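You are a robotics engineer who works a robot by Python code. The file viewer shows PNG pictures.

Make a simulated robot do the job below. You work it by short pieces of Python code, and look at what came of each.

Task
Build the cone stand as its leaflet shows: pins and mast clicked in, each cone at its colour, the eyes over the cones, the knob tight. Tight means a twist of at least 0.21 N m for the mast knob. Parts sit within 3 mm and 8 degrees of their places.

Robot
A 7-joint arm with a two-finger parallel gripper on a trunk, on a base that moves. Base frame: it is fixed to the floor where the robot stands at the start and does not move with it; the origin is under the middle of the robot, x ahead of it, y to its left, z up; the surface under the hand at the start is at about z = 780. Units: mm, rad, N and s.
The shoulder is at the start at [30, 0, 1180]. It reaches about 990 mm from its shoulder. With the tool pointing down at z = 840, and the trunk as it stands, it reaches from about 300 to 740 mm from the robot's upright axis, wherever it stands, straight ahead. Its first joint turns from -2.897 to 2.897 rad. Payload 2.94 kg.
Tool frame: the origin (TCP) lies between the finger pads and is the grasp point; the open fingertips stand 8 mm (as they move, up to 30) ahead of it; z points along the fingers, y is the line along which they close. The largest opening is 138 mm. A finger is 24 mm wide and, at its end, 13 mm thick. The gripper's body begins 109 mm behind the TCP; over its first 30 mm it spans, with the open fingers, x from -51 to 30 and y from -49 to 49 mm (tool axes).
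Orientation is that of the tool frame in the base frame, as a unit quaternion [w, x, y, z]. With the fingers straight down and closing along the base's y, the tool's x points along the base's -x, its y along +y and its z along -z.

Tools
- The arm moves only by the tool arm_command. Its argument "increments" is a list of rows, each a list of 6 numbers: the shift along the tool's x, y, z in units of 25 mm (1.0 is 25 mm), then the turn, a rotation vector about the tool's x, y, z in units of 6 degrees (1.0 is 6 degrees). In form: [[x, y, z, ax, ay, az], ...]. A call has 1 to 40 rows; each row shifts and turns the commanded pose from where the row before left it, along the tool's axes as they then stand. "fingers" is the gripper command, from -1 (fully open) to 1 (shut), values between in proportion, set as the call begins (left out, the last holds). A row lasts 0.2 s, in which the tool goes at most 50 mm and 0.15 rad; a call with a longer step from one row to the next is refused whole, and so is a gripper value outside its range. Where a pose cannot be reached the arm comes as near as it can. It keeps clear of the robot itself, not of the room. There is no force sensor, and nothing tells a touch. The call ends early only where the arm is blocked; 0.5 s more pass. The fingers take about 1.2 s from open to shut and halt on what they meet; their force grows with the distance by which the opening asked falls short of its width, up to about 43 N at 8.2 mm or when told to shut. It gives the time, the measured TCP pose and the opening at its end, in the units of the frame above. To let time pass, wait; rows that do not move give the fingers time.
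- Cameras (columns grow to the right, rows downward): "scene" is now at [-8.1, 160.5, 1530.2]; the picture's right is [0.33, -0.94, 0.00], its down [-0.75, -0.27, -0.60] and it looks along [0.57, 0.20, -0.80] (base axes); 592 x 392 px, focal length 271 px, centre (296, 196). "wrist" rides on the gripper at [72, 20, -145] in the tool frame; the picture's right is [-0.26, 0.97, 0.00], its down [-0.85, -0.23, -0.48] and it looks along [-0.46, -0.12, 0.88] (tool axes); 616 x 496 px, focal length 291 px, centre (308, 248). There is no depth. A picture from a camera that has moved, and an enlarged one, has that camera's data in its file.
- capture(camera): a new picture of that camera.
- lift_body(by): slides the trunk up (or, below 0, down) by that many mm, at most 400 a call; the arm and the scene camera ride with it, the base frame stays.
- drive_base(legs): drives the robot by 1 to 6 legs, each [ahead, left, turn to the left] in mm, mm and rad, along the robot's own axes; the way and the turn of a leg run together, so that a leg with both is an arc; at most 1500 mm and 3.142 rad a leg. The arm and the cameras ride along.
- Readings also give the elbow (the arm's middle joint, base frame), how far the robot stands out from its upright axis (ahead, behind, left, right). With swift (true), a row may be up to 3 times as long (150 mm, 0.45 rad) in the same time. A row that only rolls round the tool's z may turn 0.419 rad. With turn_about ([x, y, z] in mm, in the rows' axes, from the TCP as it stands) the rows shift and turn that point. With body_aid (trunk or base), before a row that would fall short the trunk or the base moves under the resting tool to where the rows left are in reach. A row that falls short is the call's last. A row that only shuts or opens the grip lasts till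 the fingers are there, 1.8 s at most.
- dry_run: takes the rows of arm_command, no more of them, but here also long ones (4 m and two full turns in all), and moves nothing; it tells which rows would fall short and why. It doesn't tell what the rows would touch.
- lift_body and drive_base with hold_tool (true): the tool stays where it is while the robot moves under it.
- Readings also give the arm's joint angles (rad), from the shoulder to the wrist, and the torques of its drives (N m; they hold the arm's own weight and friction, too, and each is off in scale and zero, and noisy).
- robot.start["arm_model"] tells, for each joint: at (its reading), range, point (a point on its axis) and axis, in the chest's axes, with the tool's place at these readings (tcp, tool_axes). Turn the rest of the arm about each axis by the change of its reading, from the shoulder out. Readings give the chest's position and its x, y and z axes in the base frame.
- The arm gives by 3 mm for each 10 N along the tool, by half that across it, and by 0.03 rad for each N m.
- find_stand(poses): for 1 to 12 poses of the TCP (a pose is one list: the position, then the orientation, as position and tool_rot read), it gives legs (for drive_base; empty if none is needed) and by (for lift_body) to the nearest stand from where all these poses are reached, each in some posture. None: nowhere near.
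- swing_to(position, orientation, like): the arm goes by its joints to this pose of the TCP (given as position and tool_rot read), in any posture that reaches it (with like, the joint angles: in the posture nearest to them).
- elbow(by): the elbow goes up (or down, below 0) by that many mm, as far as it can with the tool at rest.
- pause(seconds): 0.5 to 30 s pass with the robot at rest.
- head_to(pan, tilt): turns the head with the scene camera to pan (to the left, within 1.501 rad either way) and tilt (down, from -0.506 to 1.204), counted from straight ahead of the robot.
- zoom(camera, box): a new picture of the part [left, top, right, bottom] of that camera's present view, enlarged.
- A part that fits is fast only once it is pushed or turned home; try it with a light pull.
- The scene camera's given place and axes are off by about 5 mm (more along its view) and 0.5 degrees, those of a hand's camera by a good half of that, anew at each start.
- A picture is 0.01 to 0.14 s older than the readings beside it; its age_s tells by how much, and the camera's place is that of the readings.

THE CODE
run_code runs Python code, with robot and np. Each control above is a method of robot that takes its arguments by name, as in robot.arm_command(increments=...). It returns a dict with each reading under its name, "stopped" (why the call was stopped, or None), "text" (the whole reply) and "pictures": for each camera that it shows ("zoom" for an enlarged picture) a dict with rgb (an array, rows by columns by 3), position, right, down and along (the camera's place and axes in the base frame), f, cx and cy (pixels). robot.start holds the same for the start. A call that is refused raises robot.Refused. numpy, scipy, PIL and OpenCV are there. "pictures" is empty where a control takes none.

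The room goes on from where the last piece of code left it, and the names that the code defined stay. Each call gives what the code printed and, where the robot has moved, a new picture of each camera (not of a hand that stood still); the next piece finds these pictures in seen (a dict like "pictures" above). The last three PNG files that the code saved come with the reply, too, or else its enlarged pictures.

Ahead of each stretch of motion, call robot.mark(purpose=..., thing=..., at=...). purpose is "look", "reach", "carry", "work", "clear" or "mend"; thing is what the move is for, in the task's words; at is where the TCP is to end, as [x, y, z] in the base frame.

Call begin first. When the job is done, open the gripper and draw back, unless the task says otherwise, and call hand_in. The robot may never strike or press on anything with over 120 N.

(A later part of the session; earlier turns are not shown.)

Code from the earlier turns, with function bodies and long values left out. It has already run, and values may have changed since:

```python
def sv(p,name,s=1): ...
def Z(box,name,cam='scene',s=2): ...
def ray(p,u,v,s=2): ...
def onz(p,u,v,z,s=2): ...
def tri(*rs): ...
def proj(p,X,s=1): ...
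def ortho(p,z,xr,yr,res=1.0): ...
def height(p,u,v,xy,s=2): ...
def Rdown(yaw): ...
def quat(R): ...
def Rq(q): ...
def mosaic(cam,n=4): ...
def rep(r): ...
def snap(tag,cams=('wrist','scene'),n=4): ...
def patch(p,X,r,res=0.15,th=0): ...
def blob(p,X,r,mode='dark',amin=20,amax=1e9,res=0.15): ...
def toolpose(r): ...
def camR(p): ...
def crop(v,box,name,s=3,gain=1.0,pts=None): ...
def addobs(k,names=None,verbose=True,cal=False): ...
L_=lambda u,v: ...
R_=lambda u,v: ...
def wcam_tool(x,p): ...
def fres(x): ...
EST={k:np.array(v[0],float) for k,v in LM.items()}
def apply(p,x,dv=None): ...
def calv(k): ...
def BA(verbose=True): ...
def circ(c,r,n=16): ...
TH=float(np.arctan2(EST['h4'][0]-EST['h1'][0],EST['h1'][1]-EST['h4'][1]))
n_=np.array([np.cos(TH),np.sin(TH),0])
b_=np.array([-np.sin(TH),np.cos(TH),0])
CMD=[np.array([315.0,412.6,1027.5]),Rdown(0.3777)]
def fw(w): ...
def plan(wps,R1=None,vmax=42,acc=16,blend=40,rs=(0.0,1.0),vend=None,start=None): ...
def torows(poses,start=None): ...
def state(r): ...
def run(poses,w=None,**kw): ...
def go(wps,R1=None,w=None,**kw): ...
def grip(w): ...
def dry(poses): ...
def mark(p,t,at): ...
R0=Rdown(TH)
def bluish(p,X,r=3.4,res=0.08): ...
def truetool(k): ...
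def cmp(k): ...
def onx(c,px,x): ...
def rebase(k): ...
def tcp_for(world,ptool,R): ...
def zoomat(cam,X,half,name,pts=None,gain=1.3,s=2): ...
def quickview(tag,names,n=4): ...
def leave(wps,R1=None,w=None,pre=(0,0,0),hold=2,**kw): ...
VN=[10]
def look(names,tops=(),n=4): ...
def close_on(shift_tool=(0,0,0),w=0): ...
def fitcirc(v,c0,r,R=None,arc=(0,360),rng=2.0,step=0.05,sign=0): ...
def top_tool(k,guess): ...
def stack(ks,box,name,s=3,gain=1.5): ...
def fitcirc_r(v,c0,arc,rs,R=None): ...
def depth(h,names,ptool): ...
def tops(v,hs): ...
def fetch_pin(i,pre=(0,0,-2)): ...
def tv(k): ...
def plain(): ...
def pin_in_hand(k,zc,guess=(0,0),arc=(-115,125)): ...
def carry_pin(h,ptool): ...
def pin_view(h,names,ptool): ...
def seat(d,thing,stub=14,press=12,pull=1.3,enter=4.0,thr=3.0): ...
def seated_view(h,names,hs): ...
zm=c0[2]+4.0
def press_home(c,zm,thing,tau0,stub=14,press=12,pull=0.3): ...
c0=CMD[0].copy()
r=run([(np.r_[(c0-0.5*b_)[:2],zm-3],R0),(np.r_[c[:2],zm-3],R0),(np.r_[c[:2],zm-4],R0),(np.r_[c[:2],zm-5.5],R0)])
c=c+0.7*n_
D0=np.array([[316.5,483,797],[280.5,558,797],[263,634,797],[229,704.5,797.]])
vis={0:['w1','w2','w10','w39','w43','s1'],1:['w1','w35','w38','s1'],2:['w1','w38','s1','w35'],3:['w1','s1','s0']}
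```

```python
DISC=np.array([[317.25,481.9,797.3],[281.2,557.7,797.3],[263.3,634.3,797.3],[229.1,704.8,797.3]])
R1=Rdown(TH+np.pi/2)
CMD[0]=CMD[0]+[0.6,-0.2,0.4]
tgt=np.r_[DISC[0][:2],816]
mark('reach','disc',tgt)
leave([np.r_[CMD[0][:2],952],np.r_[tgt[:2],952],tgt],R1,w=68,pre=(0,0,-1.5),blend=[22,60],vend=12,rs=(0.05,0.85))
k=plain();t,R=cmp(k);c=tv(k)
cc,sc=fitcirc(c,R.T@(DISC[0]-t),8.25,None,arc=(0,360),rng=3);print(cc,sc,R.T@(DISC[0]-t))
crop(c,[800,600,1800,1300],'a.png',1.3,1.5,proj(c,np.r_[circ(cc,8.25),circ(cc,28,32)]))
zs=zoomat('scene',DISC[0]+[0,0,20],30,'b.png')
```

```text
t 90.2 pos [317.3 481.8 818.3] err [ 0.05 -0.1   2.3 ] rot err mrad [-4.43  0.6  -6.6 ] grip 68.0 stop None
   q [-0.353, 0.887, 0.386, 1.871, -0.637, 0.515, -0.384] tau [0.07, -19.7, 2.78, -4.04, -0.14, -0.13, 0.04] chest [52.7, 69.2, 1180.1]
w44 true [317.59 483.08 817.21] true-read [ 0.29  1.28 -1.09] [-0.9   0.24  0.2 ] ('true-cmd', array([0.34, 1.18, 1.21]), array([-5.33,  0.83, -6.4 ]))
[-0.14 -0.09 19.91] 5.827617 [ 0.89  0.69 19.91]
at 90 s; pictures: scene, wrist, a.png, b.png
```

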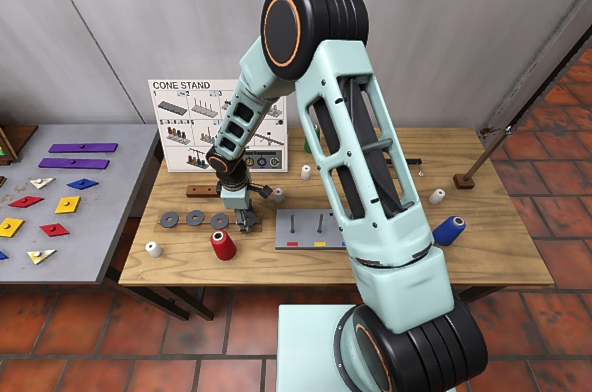

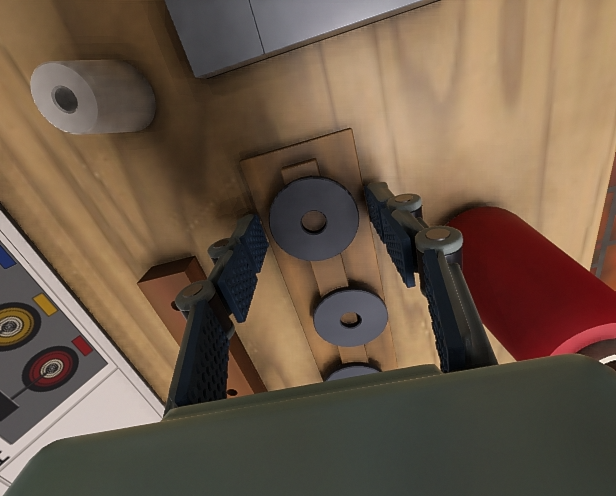

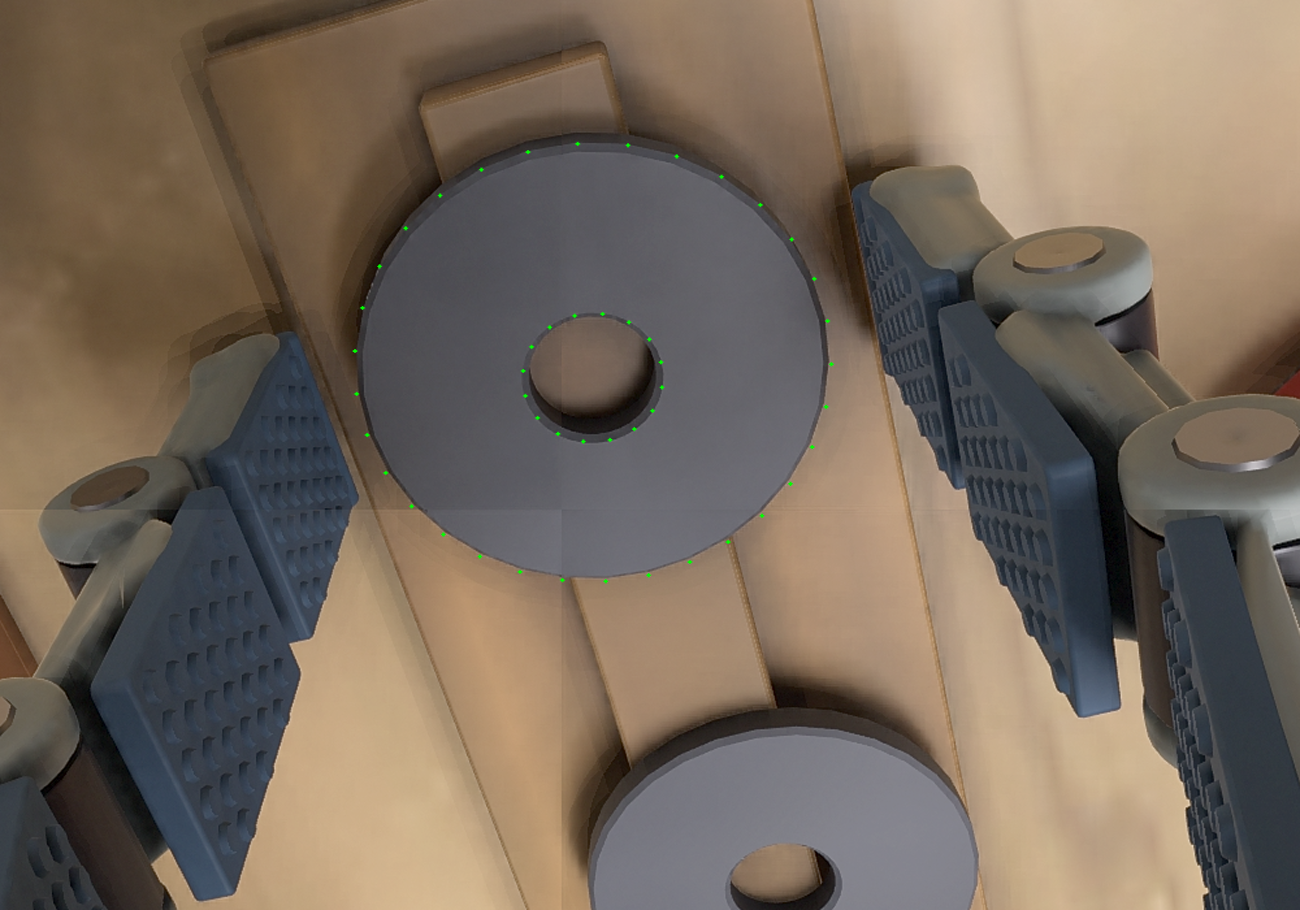

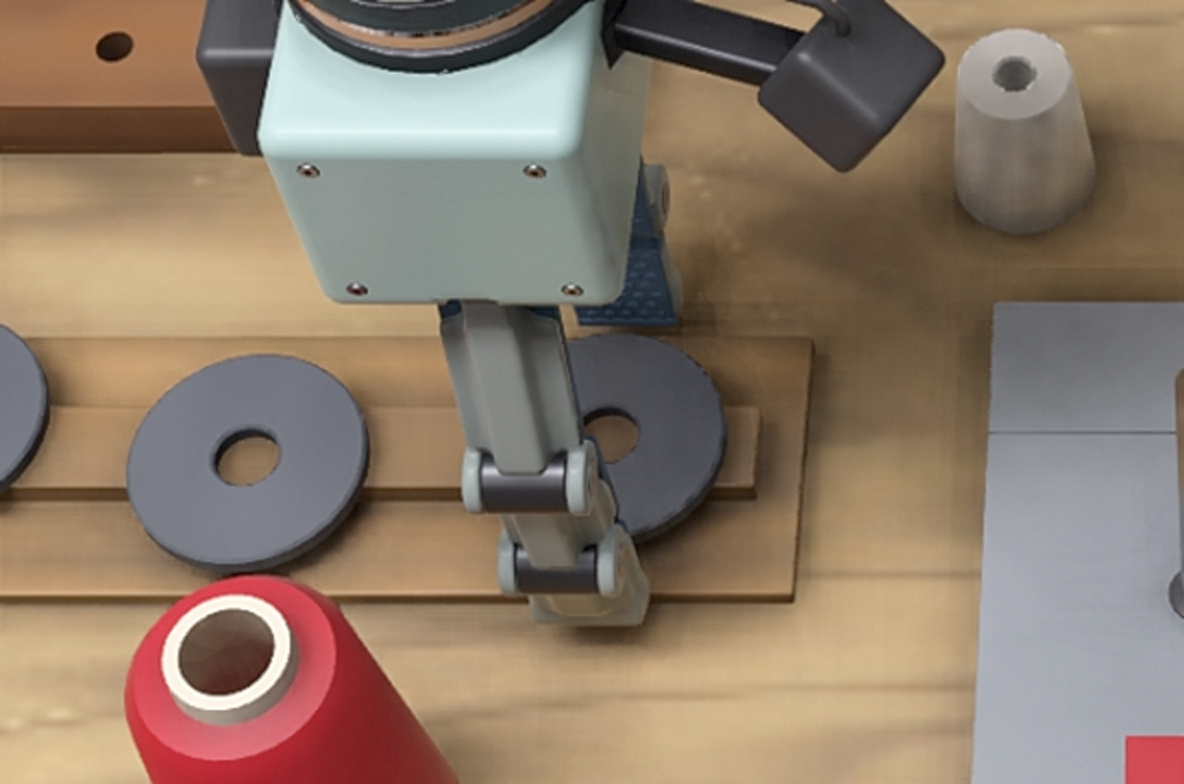

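```python
P_=lambda u,v:(800+u/1.3,600+v/1.3)
print('tips',onx(c,P_(293,331),12.06),onx(c,P_(851,190),12.06),onx(c,P_(360,499),-12.06),'caps',onx(c,P_(110,486),13.48),onx(c,P_(1058,249),13.48))
for rr in (27.3,27.5,27.75,28):
    print(rr,fitcirc(c,cc,rr,None,arc=(70,290),rng=1))
r=close_on((0,0,0),w=51)
k=plain();c=tv(k)
cc,sc=fitcirc(c,cc,8.25,None,arc=(0,360),rng=3);print(cc,sc)
crop(c,[800,600,1800,1300],'a.png',1.3,1.5,proj(c,np.r_[circ(cc,8.25),circ(cc,27.5,32)]))
```

```text
tips [ 12.06 -34.44  27.99] [12.06 33.93 26.88] [-12.06 -34.08  27.89] caps [ 13.48 -47.54  -8.26] [13.48 47.87 -7.98]
27.3 (array([-0.36,  0.1 , 19.91]), np.float32(6.5597672))
27.5 (array([-0.16, -0.06, 19.91]), np.float32(6.919748))
27.75 (array([ 0.17, -0.06, 19.91]), np.float32(7.099857))
28 (array([ 0.47, -0.15, 19.91]), np.float32(6.1666756))
t 91.6 pos [317.3 481.8 818.5] err [ 0.05 -0.1   2.5 ] rot err mrad [-4.43  0.6   0.61] grip 55.6 stop None
   q [-0.353, 0.887, 0.386, 1.871, -0.641, 0.515, -0.389] tau [0.5, -19.3, 3.02, -4.01, -0.07, -0.06, 0.01] chest [52.7, 69.1, 1180.1]
[ 0.09  0.04 19.91] 5.660857
at 92 s; pictures: scene, wrist, a.png
```

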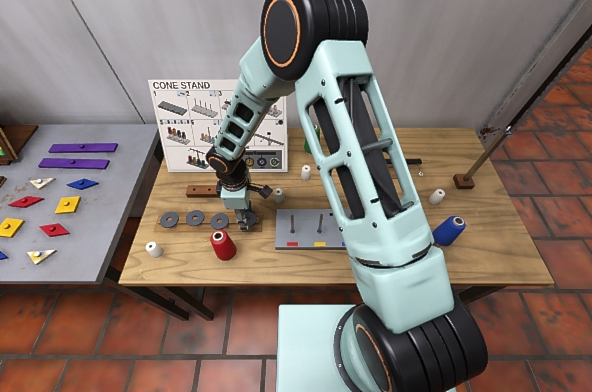

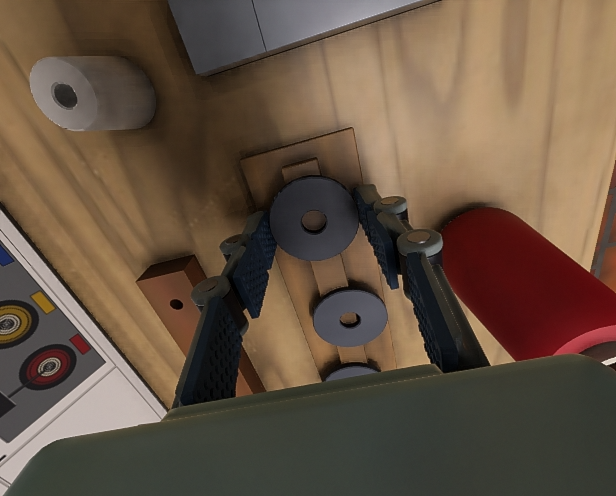

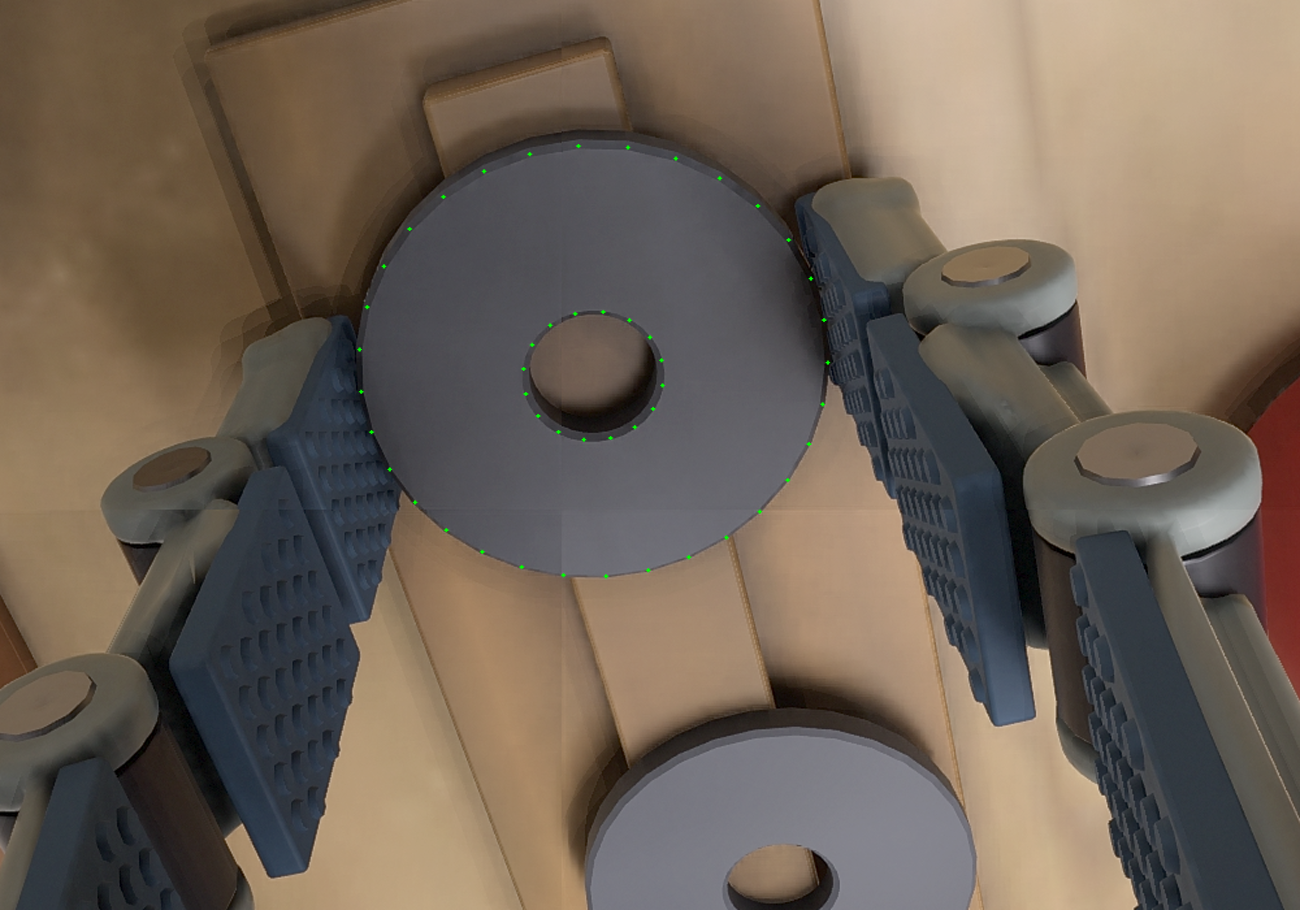

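```python
CMD[0]=CMD[0]+[0,0.3,0.8]
def carry_disc(h,zend=828.3):
    tgt=np.r_[EST[h][:2],zend];mark('carry','disc',tgt)
    ps=plan([np.r_[CMD[0][:2],958],np.r_[tgt[:2],958],np.r_[tgt[:2],925]],R1,blend=[55,24],vend=14)
    ps=ps[:-1]+[(np.r_[tgt[:2],z],R1) for z in (926,915,897,873,850,835,zend)]
    print([round(p[0][2]) for p in ps]);return run(ps)
carry_disc('h4')
v,t,R=look(['l3','l4','l2','sq','adC']);print(t-EST['h4'])
crop(v,[800,500,1800,1400],'a.png',1.2,1.5,proj(v,np.r_[circ(EST['h4'],7),[EST['h4']+[0,0,100]]]))
```

```text
[826, 850, 889, 927, 954, 958, 958, 958, 958, 958, 958, 958, 958, 952, 933, 926, 915, 897, 873, 850, 835, 828]
t 96.3 pos [417.7 113.3 830.5] err [-0.37  0.24  2.2 ] rot err mrad [-2.78 -0.53  0.61] grip 55.6 stop None
   q [0.449, 0.675, 0.182, 2.316, -0.644, 0.194, -1.239] tau [0.02, -14.16, 0.6, -2.3, -0.16, -0.15, 0.06] chest [52.5, 69.1, 1180.2]
w46 ['sq']
w46 true [417.43 113.31 828.36] true-read [-0.27  0.01 -2.14] [-1.96 -0.67  2.11] ('true-cmd', array([-0.64,  0.25,  0.06]), array([-4.74, -1.2 ,  2.72]))
[-0.45  0.29 30.47]
at 96 s; pictures: scene, wrist, a.png
```

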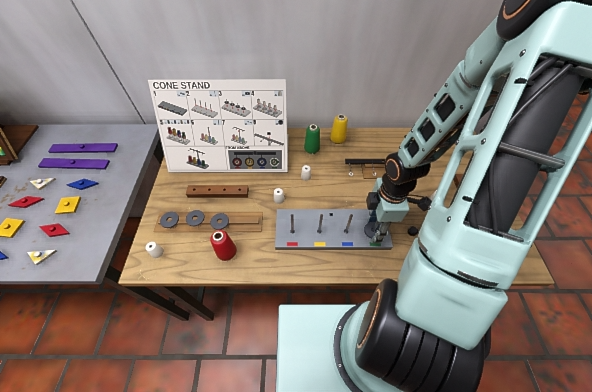

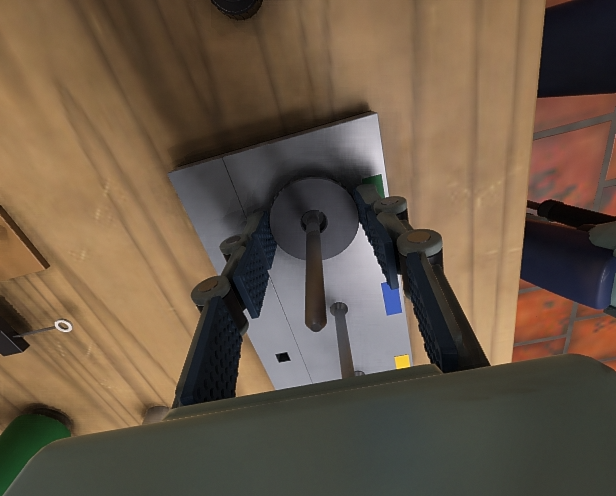

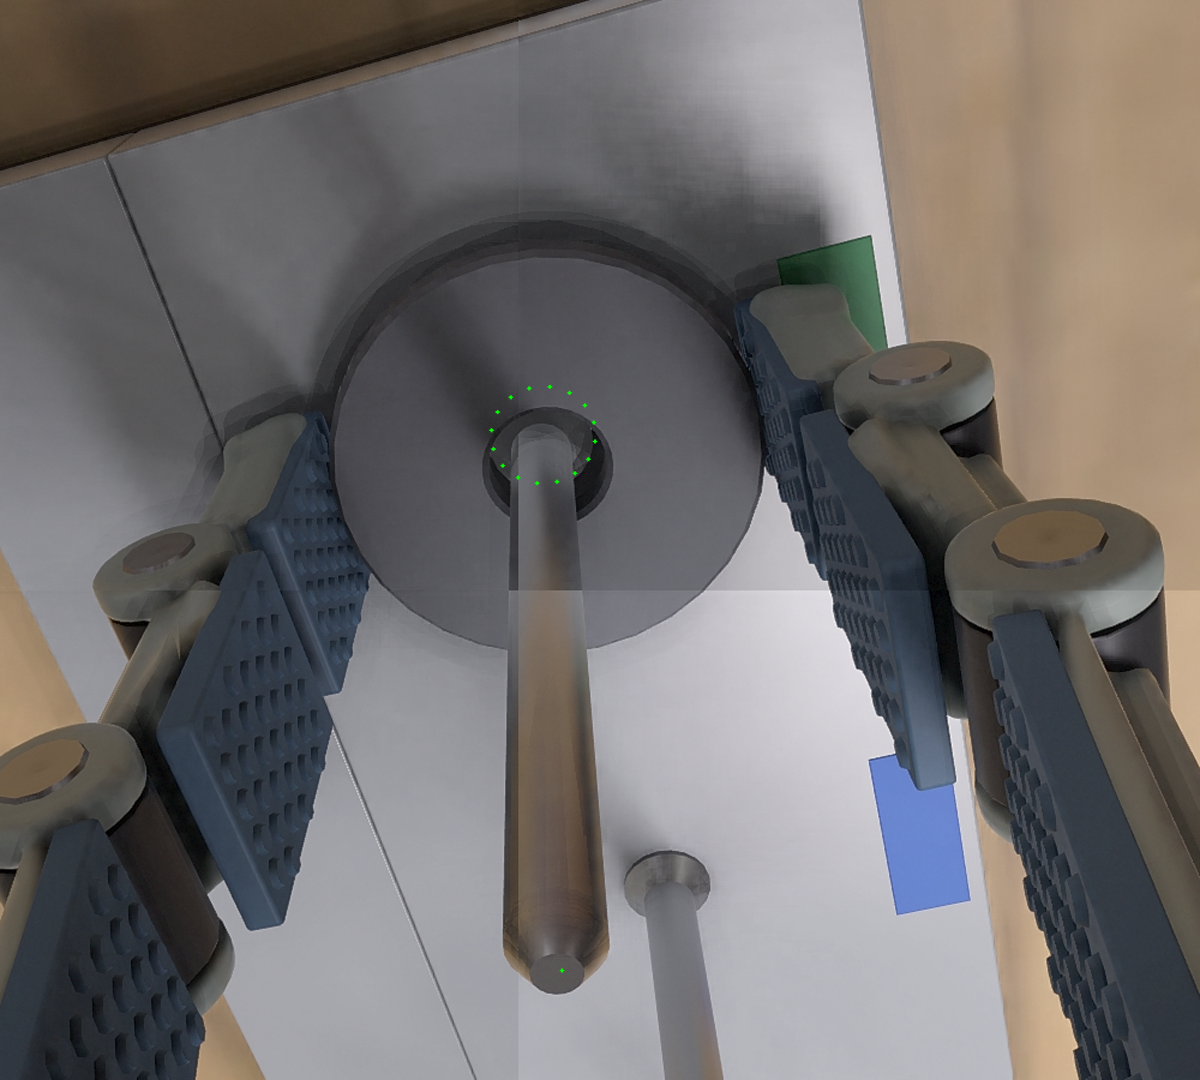

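```python
def fetch_disc(i):
    tgt=np.r_[DISC[i][:2],819.0];mark('reach','disc',tgt)
    leave([np.r_[CMD[0][:2],955],np.r_[tgt[:2],955],tgt],R1,w=67,blend=[24,40],vend=12)
    k=plain();t,R=cmp(k);c=tv(k)
    cc,sc=fitcirc(c,R.T@(DISC[i]-t)+[0,0,0.4],8.25,None,arc=(0,360),rng=3.5);print('disc in tool',cc,sc)
    crop(c,[800,600,1800,1300],'a.png',1.0,1.5,proj(c,np.r_[circ(cc,8.25),circ(cc,27.7,32)]));return cc
cc=fetch_disc(1)
```

```text
t 101.5 pos [282.3 556.4 819.6] err [ 1.1 -1.3  0.6] rot err mrad [ 0.53 -2.78  0.61] grip 66.9 stop None
   q [-0.485, 0.969, 0.419, 1.679, -0.611, 0.628, -0.321] tau [0.65, -21.03, 3.22, -4.49, -0.14, -0.18, 0.07] chest [53.2, 68.0, 1180.0]
w47 true [282.29 557.07 818.46] true-read [-0.01  0.67 -1.14] [-2.09  1.04  0.64] ('true-cmd', array([ 1.09, -0.63, -0.54]), array([-1.56, -1.73,  1.25]))
disc in tool [-2.53  0.34 21.56] 6.0593
at 101 s; pictures: scene, wrist, a.png
```

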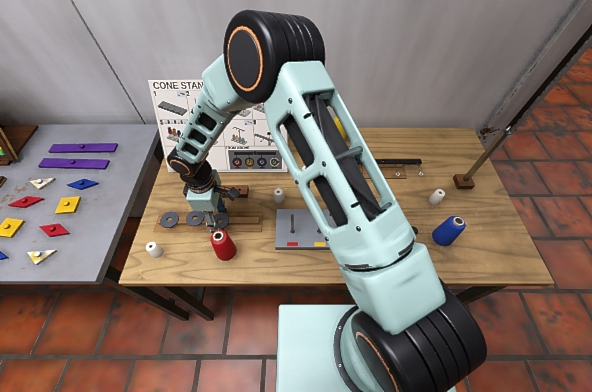

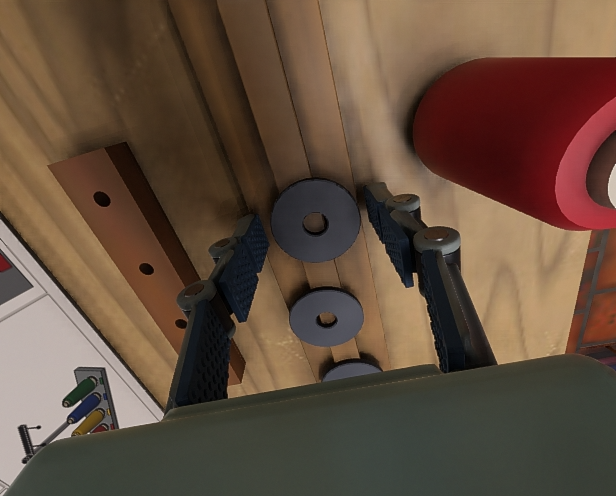

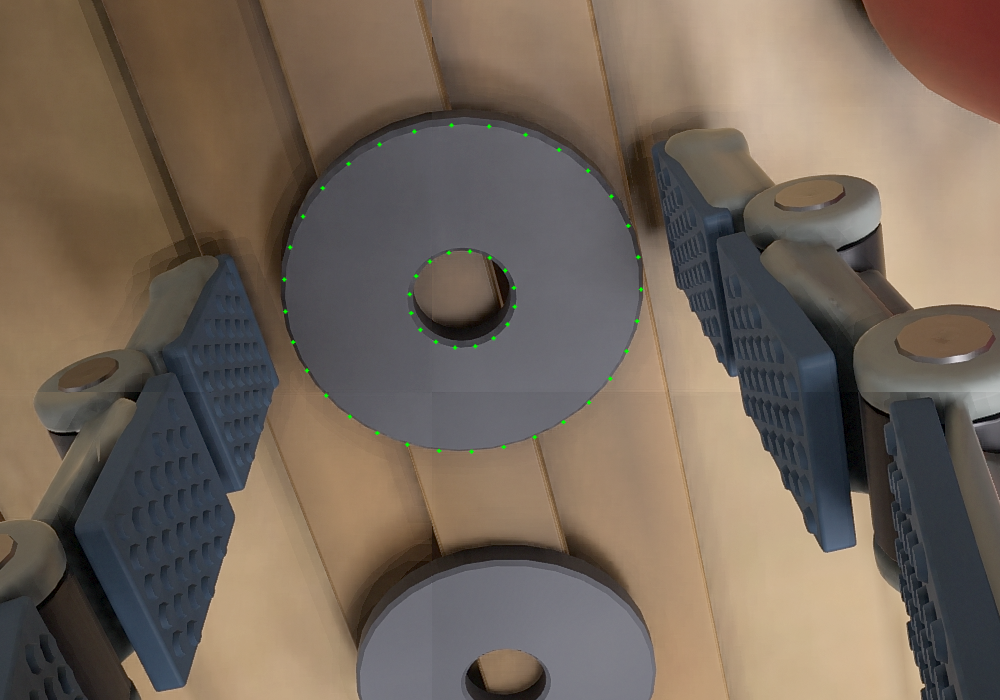

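```python
def grab_disc(cc):
    r=close_on((0.75*cc[0],0.7*cc[1],-0.6*max(0,22.5-cc[2])),w=51);assert 54<r['grip_width']<57
def disc_view(h):
    k=plain();t,R=cmp(k);c=tv(k);cc,sc=fitcirc(c,[0,0,22],27.7,None,arc=(60,300),rng=3);X,a=bluish(c,R.T@(EST[h]+[0,0,100]-t));print('disc',cc,'pin top',X,a)
    crop(c,[800,500,1800,1400],'a.png',0.9,1.5,proj(c,np.r_[circ(cc,27.7,32),[X]]))
grab_disc(cc);carry_disc('h3');disc_view('h3')
```

```text
t 102.3 pos [282.4 558.9 818.9] err [ 2.12 -0.48 -0.66] rot err mrad [-1.12 -1.65  0.61] grip 55.7 stop None
   q [-0.489, 0.972, 0.421, 1.672, -0.611, 0.632, -0.321] tau [0.48, -20.89, 3.36, -4.36, -0.07, -0.15, 0.03] chest [53.3, 68.1, 1180.0]
[829, 853, 892, 930, 955, 958, 958, 958, 958, 958, 958, 958, 958, 952, 933, 926, 915, 897, 873, 850, 835, 828]
t 107.1 pos [388.  187.5 828.3] err [-0.45  0.07  0.  ] rot err mrad [ 0.53 -2.78 -1.05] grip 55.7 stop None
   q [0.204, 0.663, 0.173, 2.358, -0.702, 0.166, -0.941] tau [0.47, -13.09, 1.07, -2.1, 0.0, 0.12, 0.03] chest [53.0, 68.3, 1180.0]
w48 true [387.65 187.59 828.79] true-read [-0.35  0.09  0.49] [-0.58  2.8   2.15] ('true-cmd', array([-0.81,  0.17,  0.49]), array([-0.05,  0.03,  1.11]))
disc [-0.68 -0.03 22.  ] pin top [  0.79  -1.34 -69.08] 20.3456
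at 107 s; pictures: scene, wrist, a.png
```

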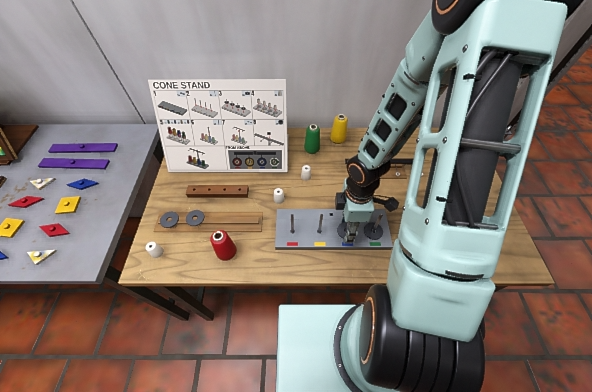

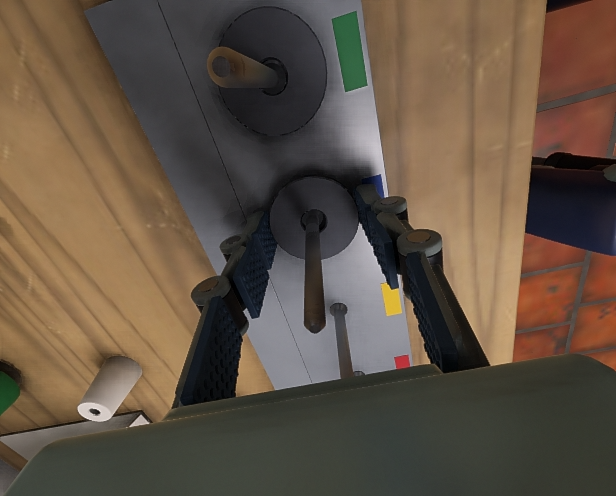

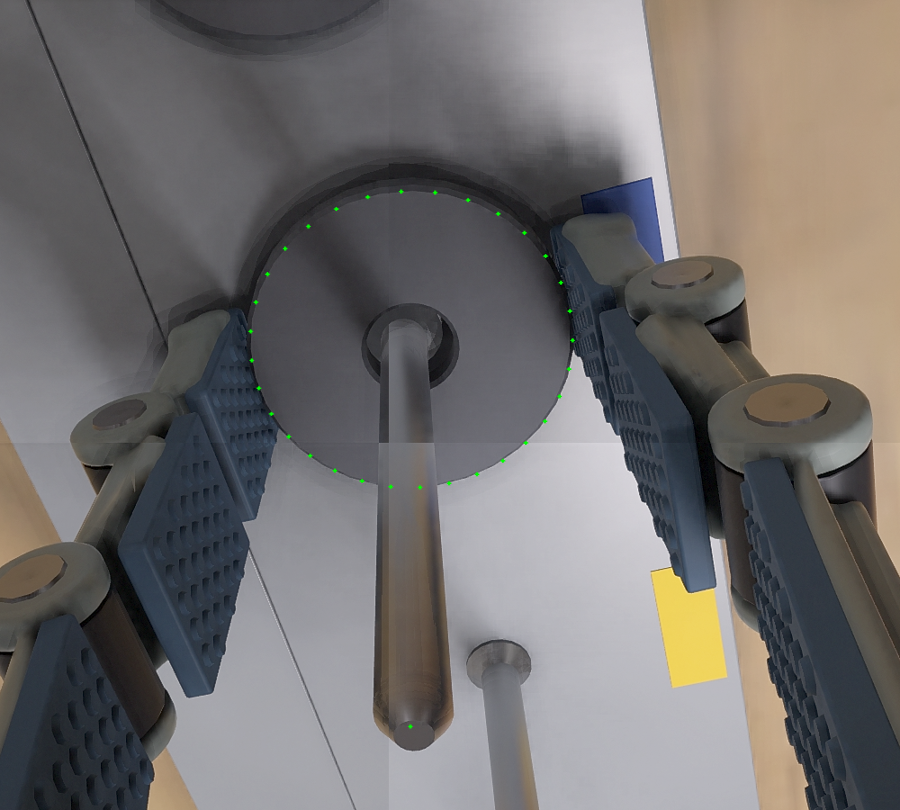

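```python
cc=fetch_disc(2)
assert abs(cc[0])<4 and abs(cc[1])<3
grab_disc(cc);carry_disc('h2');disc_view('h2')
```

```text
t 112.3 pos [261.1 634.  819.5] err [-2.2 -0.3  0.5] rot err mrad [-1.12 -1.65 -1.05] grip 66.4 stop None
   q [-0.578, 1.107, 0.48, 1.381, -0.613, 0.805, -0.307] tau [0.55, -23.45, 3.71, -5.03, -0.17, -0.18, 0.08] chest [52.6, 68.6, 1180.8]
w49 true [262.28 633.22 818.38] true-read [ 1.18 -0.78 -1.12] [-1.59  0.25  0.49] ('true-cmd', array([-1.02, -1.08, -0.62]), array([-2.71, -1.41, -0.55]))
disc in tool [-0.39 -0.99 21.48] 5.6714525
t 113.7 pos [263.2 633.4 820.4] err [-0.63 -1.43  0.79] rot err mrad [-1.12 -1.65 -1.05] grip 55.6 stop None
   q [-0.576, 1.107, 0.48, 1.381, -0.613, 0.805, -0.311] tau [0.6, -22.76, 3.91, -5.32, -0.08, -0.06, 0.02] chest [52.6, 68.6, 1180.8]
[829, 852, 891, 930, 955, 958, 958, 958, 958, 958, 958, 958, 958, 952, 933, 926, 915, 897, 873, 850, 835, 828]
t 118.5 pos [360.1 259.6 829.4] err [ 1.1  -2.21  1.1 ] rot err mrad [-1.12 -1.65 -1.05] grip 55.6 stop None
   q [0.005, 0.672, 0.216, 2.337, -0.763, 0.197, -0.649] tau [0.1, -13.92, 0.93, -2.34, -0.17, -0.15, 0.0] chest [52.0, 68.0, 1179.4]
w50 true [358.85 261.32 829.44] true-read [-1.25  1.72  0.04] [-0.88  1.36  1.36] ('true-cmd', array([-0.15, -0.5 ,  1.14]), array([-2.  , -0.3 ,  0.32]))
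disc [-0.13  0.12 22.  ] pin top [ -0.77  -1.21 -68.39] 21.4656
at 119 s; pictures: scene, wrist, a.png
```

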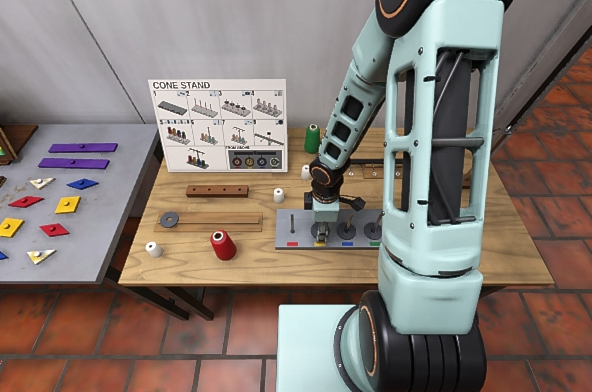

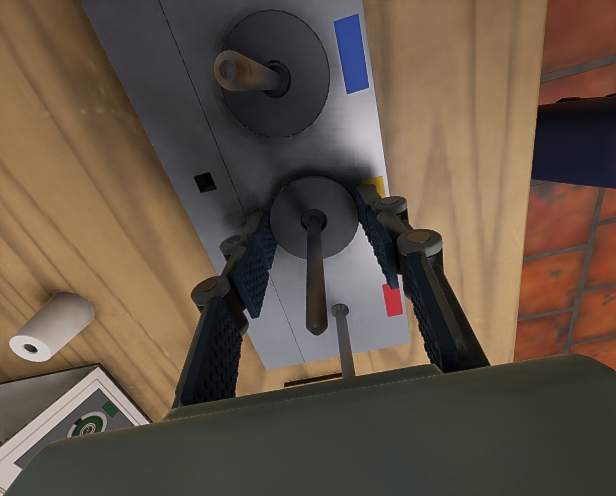

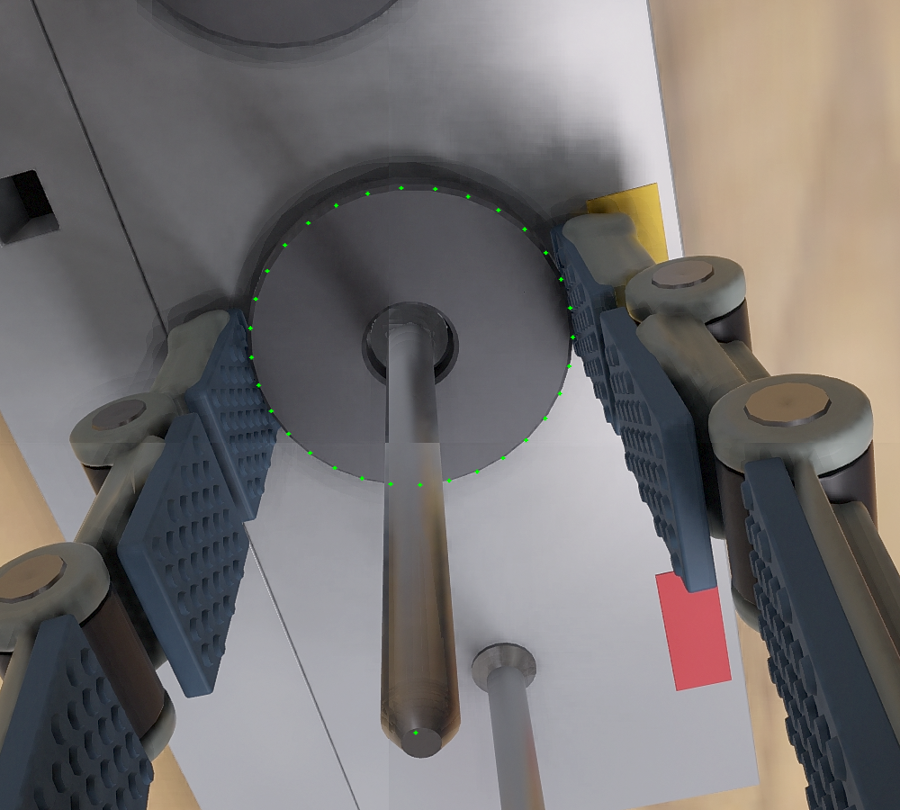

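```python
cc=fetch_disc(3)
assert abs(cc[0])<4 and abs(cc[1])<3
grab_disc(cc);carry_disc('h1');disc_view('h1')
```

```text
t 123.8 pos [227.8 704.5 820.8] err [-1.3 -0.3  1.8] rot err mrad [-1.12 -1.65 -1.05] grip 66.8 stop None
   q [-0.719, 1.246, 0.496, 1.052, -0.579, 0.97, -0.323] tau [0.5, -25.66, 3.48, -5.94, -0.15, -0.17, 0.1] chest [52.3, 68.7, 1180.3]
w51 true [228.31 704.7  819.93] true-read [ 0.51  0.2  -0.87] [-2.38  0.9   1.57] ('true-cmd', array([-0.79, -0.1 ,  0.93]), array([-3.5 , -0.76,  0.52]))
disc in tool [-1.77 -0.49 23.03] 5.4225607
t 124.6 pos [230.3 706.3 821.7] err [1.37 0.14 2.7 ] rot err mrad [-1.12 -1.65 -1.05] grip 55.9 stop None
   q [-0.721, 1.25, 0.496, 1.044, -0.579, 0.976, -0.326] tau [0.59, -25.28, 3.61, -5.71, -0.07, -0.17, 0.05] chest [52.4, 68.6, 1180.3]
[828, 852, 891, 929, 955, 958, 958, 958, 958, 958, 958, 958, 958, 952, 933, 926, 915, 897, 873, 850, 835, 828]
t 129.5 pos [330.2 334.5 831.1] err [ 0.63 -1.72  2.8 ] rot err mrad [-1.12 -1.65 -1.05] grip 55.9 stop None
   q [-0.155, 0.703, 0.288, 2.26, -0.766, 0.271, -0.443] tau [-0.09, -15.88, 1.48, -2.44, -0.14, -0.1, 0.04] chest [52.3, 68.6, 1179.9]
w52 true [329.41 334.51 829.65] true-read [-0.79  0.01 -1.45] [-0.87  2.33  2.73] ('true-cmd', array([-0.16, -1.71,  1.35]), array([-1.99,  0.68,  1.68]))
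disc [-0.38  0.12 22.  ] pin top [ -0.9   -0.94 -68.07] 21.1712
at 129 s; pictures: scene, wrist, a.png
```

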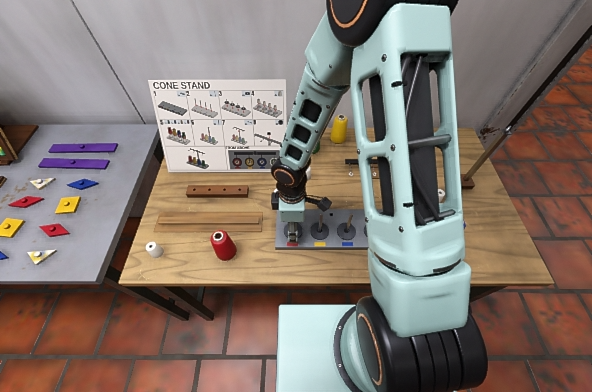

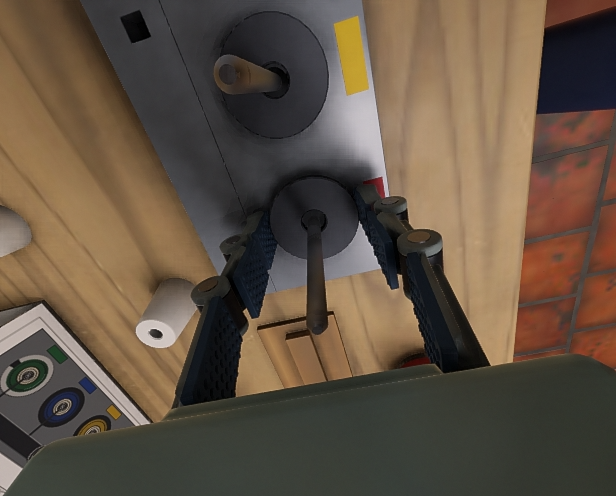

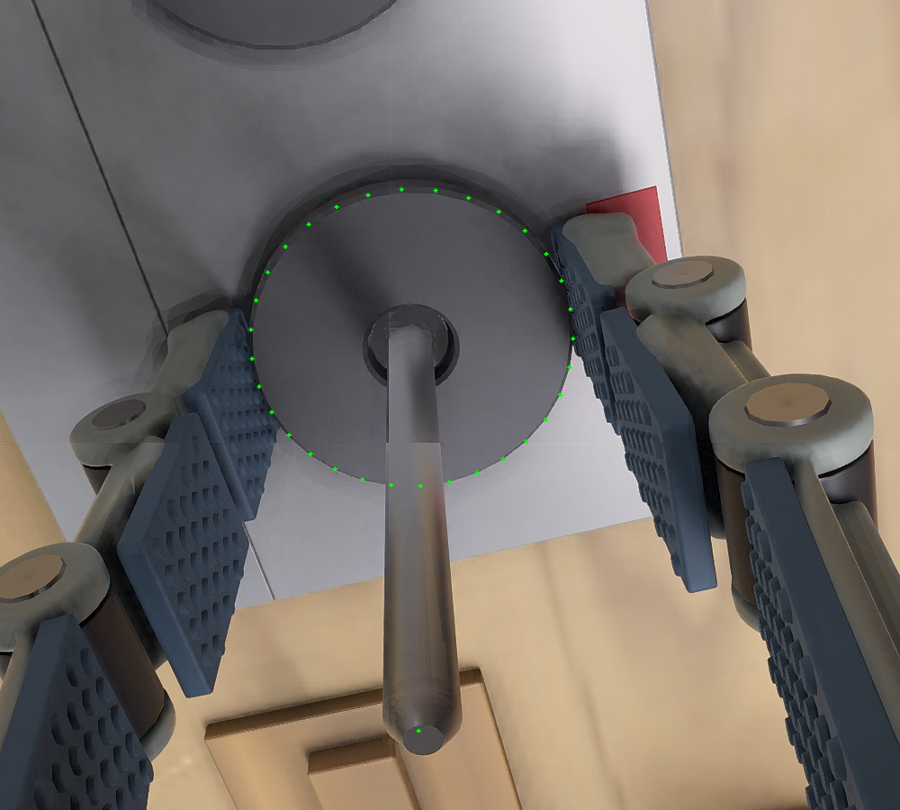

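```python
print({k:EST[k] for k in ('adA','adB','adC','adD','h1','h4')})
for k in ('w44','w2','w10','w52'):
    v=calv(k);X=EST['adA'];az=np.degrees(np.arctan2(*(X-v['position'])[1::-1]))
    res=[(r_,)+fitcirc(v,X,r_,None,arc=(az-80,az+80),rng=0.3) for r_ in np.arange(11,15,0.25)];b=max(res,key=lambda x:x[2]);print(k,'top r',b)
    res=[(r_,)+fitcirc(v,np.r_[X[:2],779.4],r_,None,arc=(az+110,az+250),rng=0.3) for r_ in np.arange(14,19,0.25)];b=max(res,key=lambda x:x[2]);print(k,'base r',b)
for k in ('s0','s1'):
    print(k,blob(calv(k),[130,683,EST['adA'][2]],9,'dark',30,110))
v=calv('w44');crop(v,[80,200,700,600],'a.png',2,1.2,proj(v,np.r_[circ(EST['adA'],12.5),circ(EST['adA'],4.5),circ(np.r_[EST['adA'][:2],779.4],16.5)]))
```

```text
{'adA': array([431.16, 425.36, 822.53]), 'adB': array([552.86, 375.99, 822.84]), 'adC': array([616.55, -52.71, 821.85]), 'adD': array([129.95, 683.39, 822.07]), 'h1': array([329.57, 336.22, 797.72]), 'h4': array([417.88, 113.02, 797.89])}
w44 top r (np.float64(13.0), array([431.37, 425.68, 822.53]), np.float32(5.119231))
w44 base r (np.float64(18.75), array([431.42, 425.68, 779.4 ]), np.float32(4.82719))
w2 top r (np.float64(14.0), array([431.27, 425.38, 822.53]), np.float32(10.180156))
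w2 base r (np.float64(17.5), array([430.92, 425.58, 779.4 ]), np.float32(4.60109))
w10 top r (np.float64(13.75), array([431.4 , 425.08, 822.53]), np.float32(10.634731))
w10 base r (np.float64(17.75), array([431.02, 425.68, 779.4 ]), np.float32(6.291107))
w52 top r (np.float64(14.75), array([430.82, 425.68, 822.53]), np.float32(8.740136))
w52 base r (np.float64(17.75), array([430.82, 425.03, 779.4 ]), np.float32(5.008006))
s0 (array([129.83, 683.05, 822.53]), np.float64(64.44))
s1 (array([129.87, 683.07, 822.53]), np.float64(64.88999999999999))
at 129 s; pictures: a.png
```

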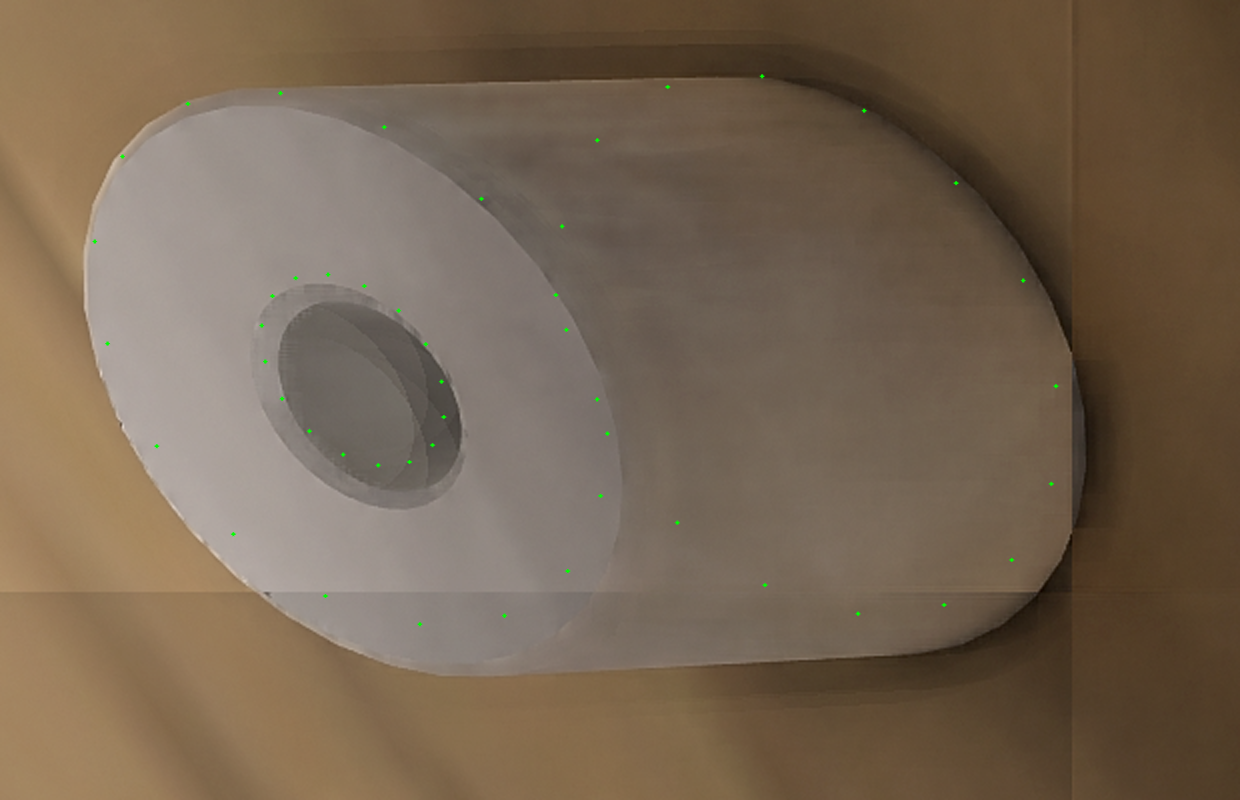

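```python
def fetch_ad(nm,w=63,zt=955,z=824.0,R=None):
    R=R1 if R is None else R
    tgt=np.r_[EST[nm][:2],z];mark('reach','adapter',tgt)
    leave([np.r_[CMD[0][:2],zt],np.r_[tgt[:2],zt],tgt],R,w=w,blend=[24,50],vend=12)
    k=plain();t,R=cmp(k);c=tv(k)
    g=R.T@(np.r_[EST[nm][:2],822.5]-t)
    cc,sc=fitcirc(c,g,14,None,arc=(80,280),rng=3.5);c2,sc2=fitcirc(c,cc,5.3,None,rng=1.5);print('adapter top in tool',cc,sc,c2,sc2)
    crop(c,[900,650,1700,1300],'a.png',1.2,1.2,proj(c,np.r_[circ(cc,14,32),circ(c2,5.3),circ(cc+[0,0,43],17.8,32)]));return cc
cc=fetch_ad('adD')
```

```text
t 134.0 pos [130.3 682.5 824. ] err [ 0.35 -0.89  0.  ] rot err mrad [-1.12 -1.65 -1.05] grip 62.6 stop None
   q [-0.826, 1.143, 0.496, 1.278, -0.604, 0.869, -0.103] tau [0.45, -24.25, 3.79, -5.41, -0.15, -0.14, 0.07] chest [52.8, 69.4, 1180.1]
w53 true [130.2  681.87 822.32] true-read [-0.1  -0.63 -1.68] [-1.15  1.31  2.15] ('true-cmd', array([ 0.26, -1.52, -1.68]), array([-2.27, -0.35,  1.1 ]))
adapter top in tool [ 0.36 -0.5  -0.18] 7.0225105 [-0.38 -0.66 -0.18] 8.196467
at 134 s; pictures: scene, wrist, a.png
```

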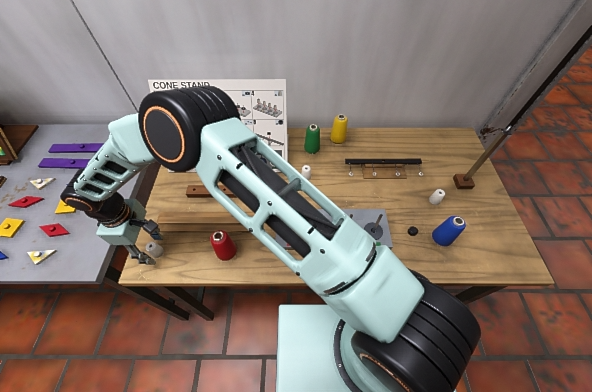

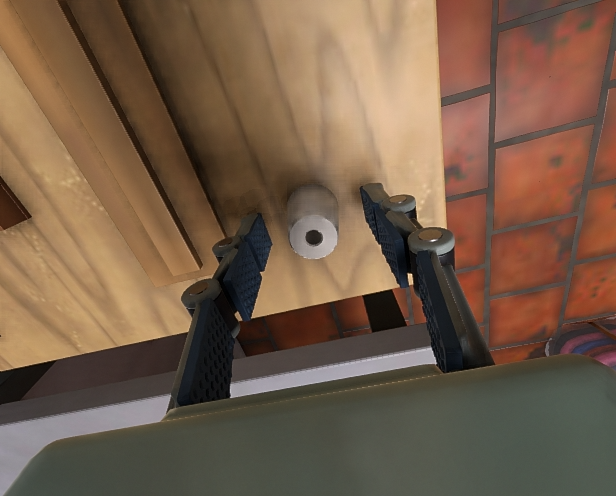

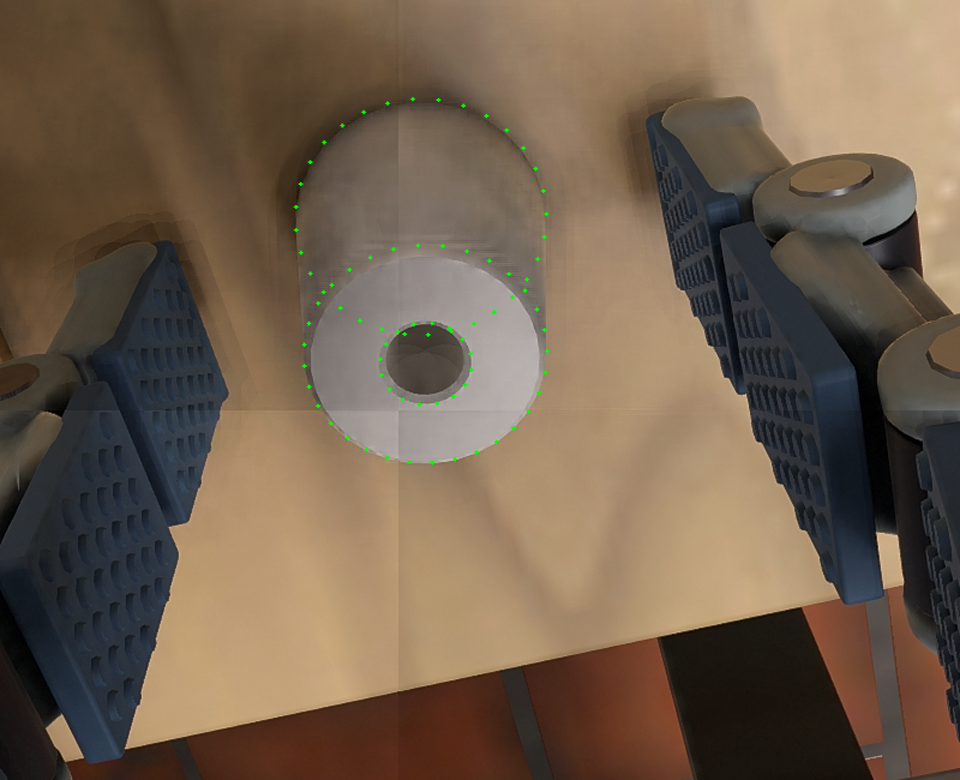

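```python
def grab_ad(cc):
    r=close_on((0.7*cc[0],0.7*cc[1],0),w=28);assert 30<r['grip_width']<36
def carry_ad(h,zb=43):
    tgt=np.r_[EST[h][:2]+[0.3,0.5],897.6+5+zb];mark('carry','adapter',np.r_[tgt[:2],802.6+zb])
    go([np.r_[CMD[0][:2],972],np.r_[tgt[:2],972],tgt],R1,blend=[60,22],vend=10)
def ad_view(h,zt=0.0,names=('l1','l2','l3','l4','sq','adA','adB','adC')):
    v,t,R=look([n for n in names if n not in GONE]);c=tv('w%d'%(VN[0]-1))
    c2,sc2=fitcirc(c,[0,0,zt],5.3,None,rng=2.5);cb,sc=fitcirc(c,c2+[0,0,43],17.8,None,arc=(-55,70),rng=2.5)
    bot=t+R@cb;d=bot-(EST[h]+[0,0,100]);print('top',c2,'bottom',cb,'bottom-pin',d,'top-based',t+R@(c2+[0,0,43])-EST[h]-[0,0,100])
    crop(v,[950,600,1550,1150],'a.png',1.6,1.2,proj(v,np.r_[circ(t+R@c2,5.3),circ(bot,17.8,32),circ(EST[h]+[0,0,5],8.25)]))
    zoomat('scene',EST[h]+[0,0,105],16,'b.png',np.r_[circ(bot,17.8,32),[EST[h]+[0,0,100]]]);return d
GONE={'adD'}
grab_ad(np.array([-0.4,-0.66,0]));carry_ad('h1');d=ad_view('h1')
```

```text
t 135.6 pos [129.8 682.8 824.1] err [-0.47 -1.02  0.1 ] rot err mrad [-1.12 -1.65 -1.05] grip 32.2 stop None
   q [-0.824, 1.145, 0.496, 1.278, -0.604, 0.869, -0.105] tau [0.52, -23.58, 4.03, -5.72, -0.09, -0.09, 0.02] chest [52.8, 69.4, 1180.1]
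t 139.5 pos [328.3 334.  947.9] err [-1.57 -2.72  2.3 ] rot err mrad [-1.12 -1.65 -1.05] grip 32.2 stop None
   q [0.141, 0.412, 0.63, 2.281, -0.457, 0.571, -0.728] tau [-0.13, -11.39, 1.98, -4.71, -0.15, -0.18, 0.05] chest [52.7, 69.3, 1180.6]
w54 ['sq', 'adA', 'adB']
w54 true [328.91 333.99 947.64] true-read [ 0.61 -0.01 -0.26] [-2.88  1.48  2.32] ('true-cmd', array([-0.96, -2.73,  2.04]), array([-4.01, -0.18,  1.28]))
top [-0.95  0.04  0.  ] bottom [-0.38  0.08 43.  ] bottom-pin [-0.93 -2.08  7.1 ] top-based [-1.1  -1.54  7.1 ]
at 139 s; pictures: scene, wrist, a.png, b.png
```

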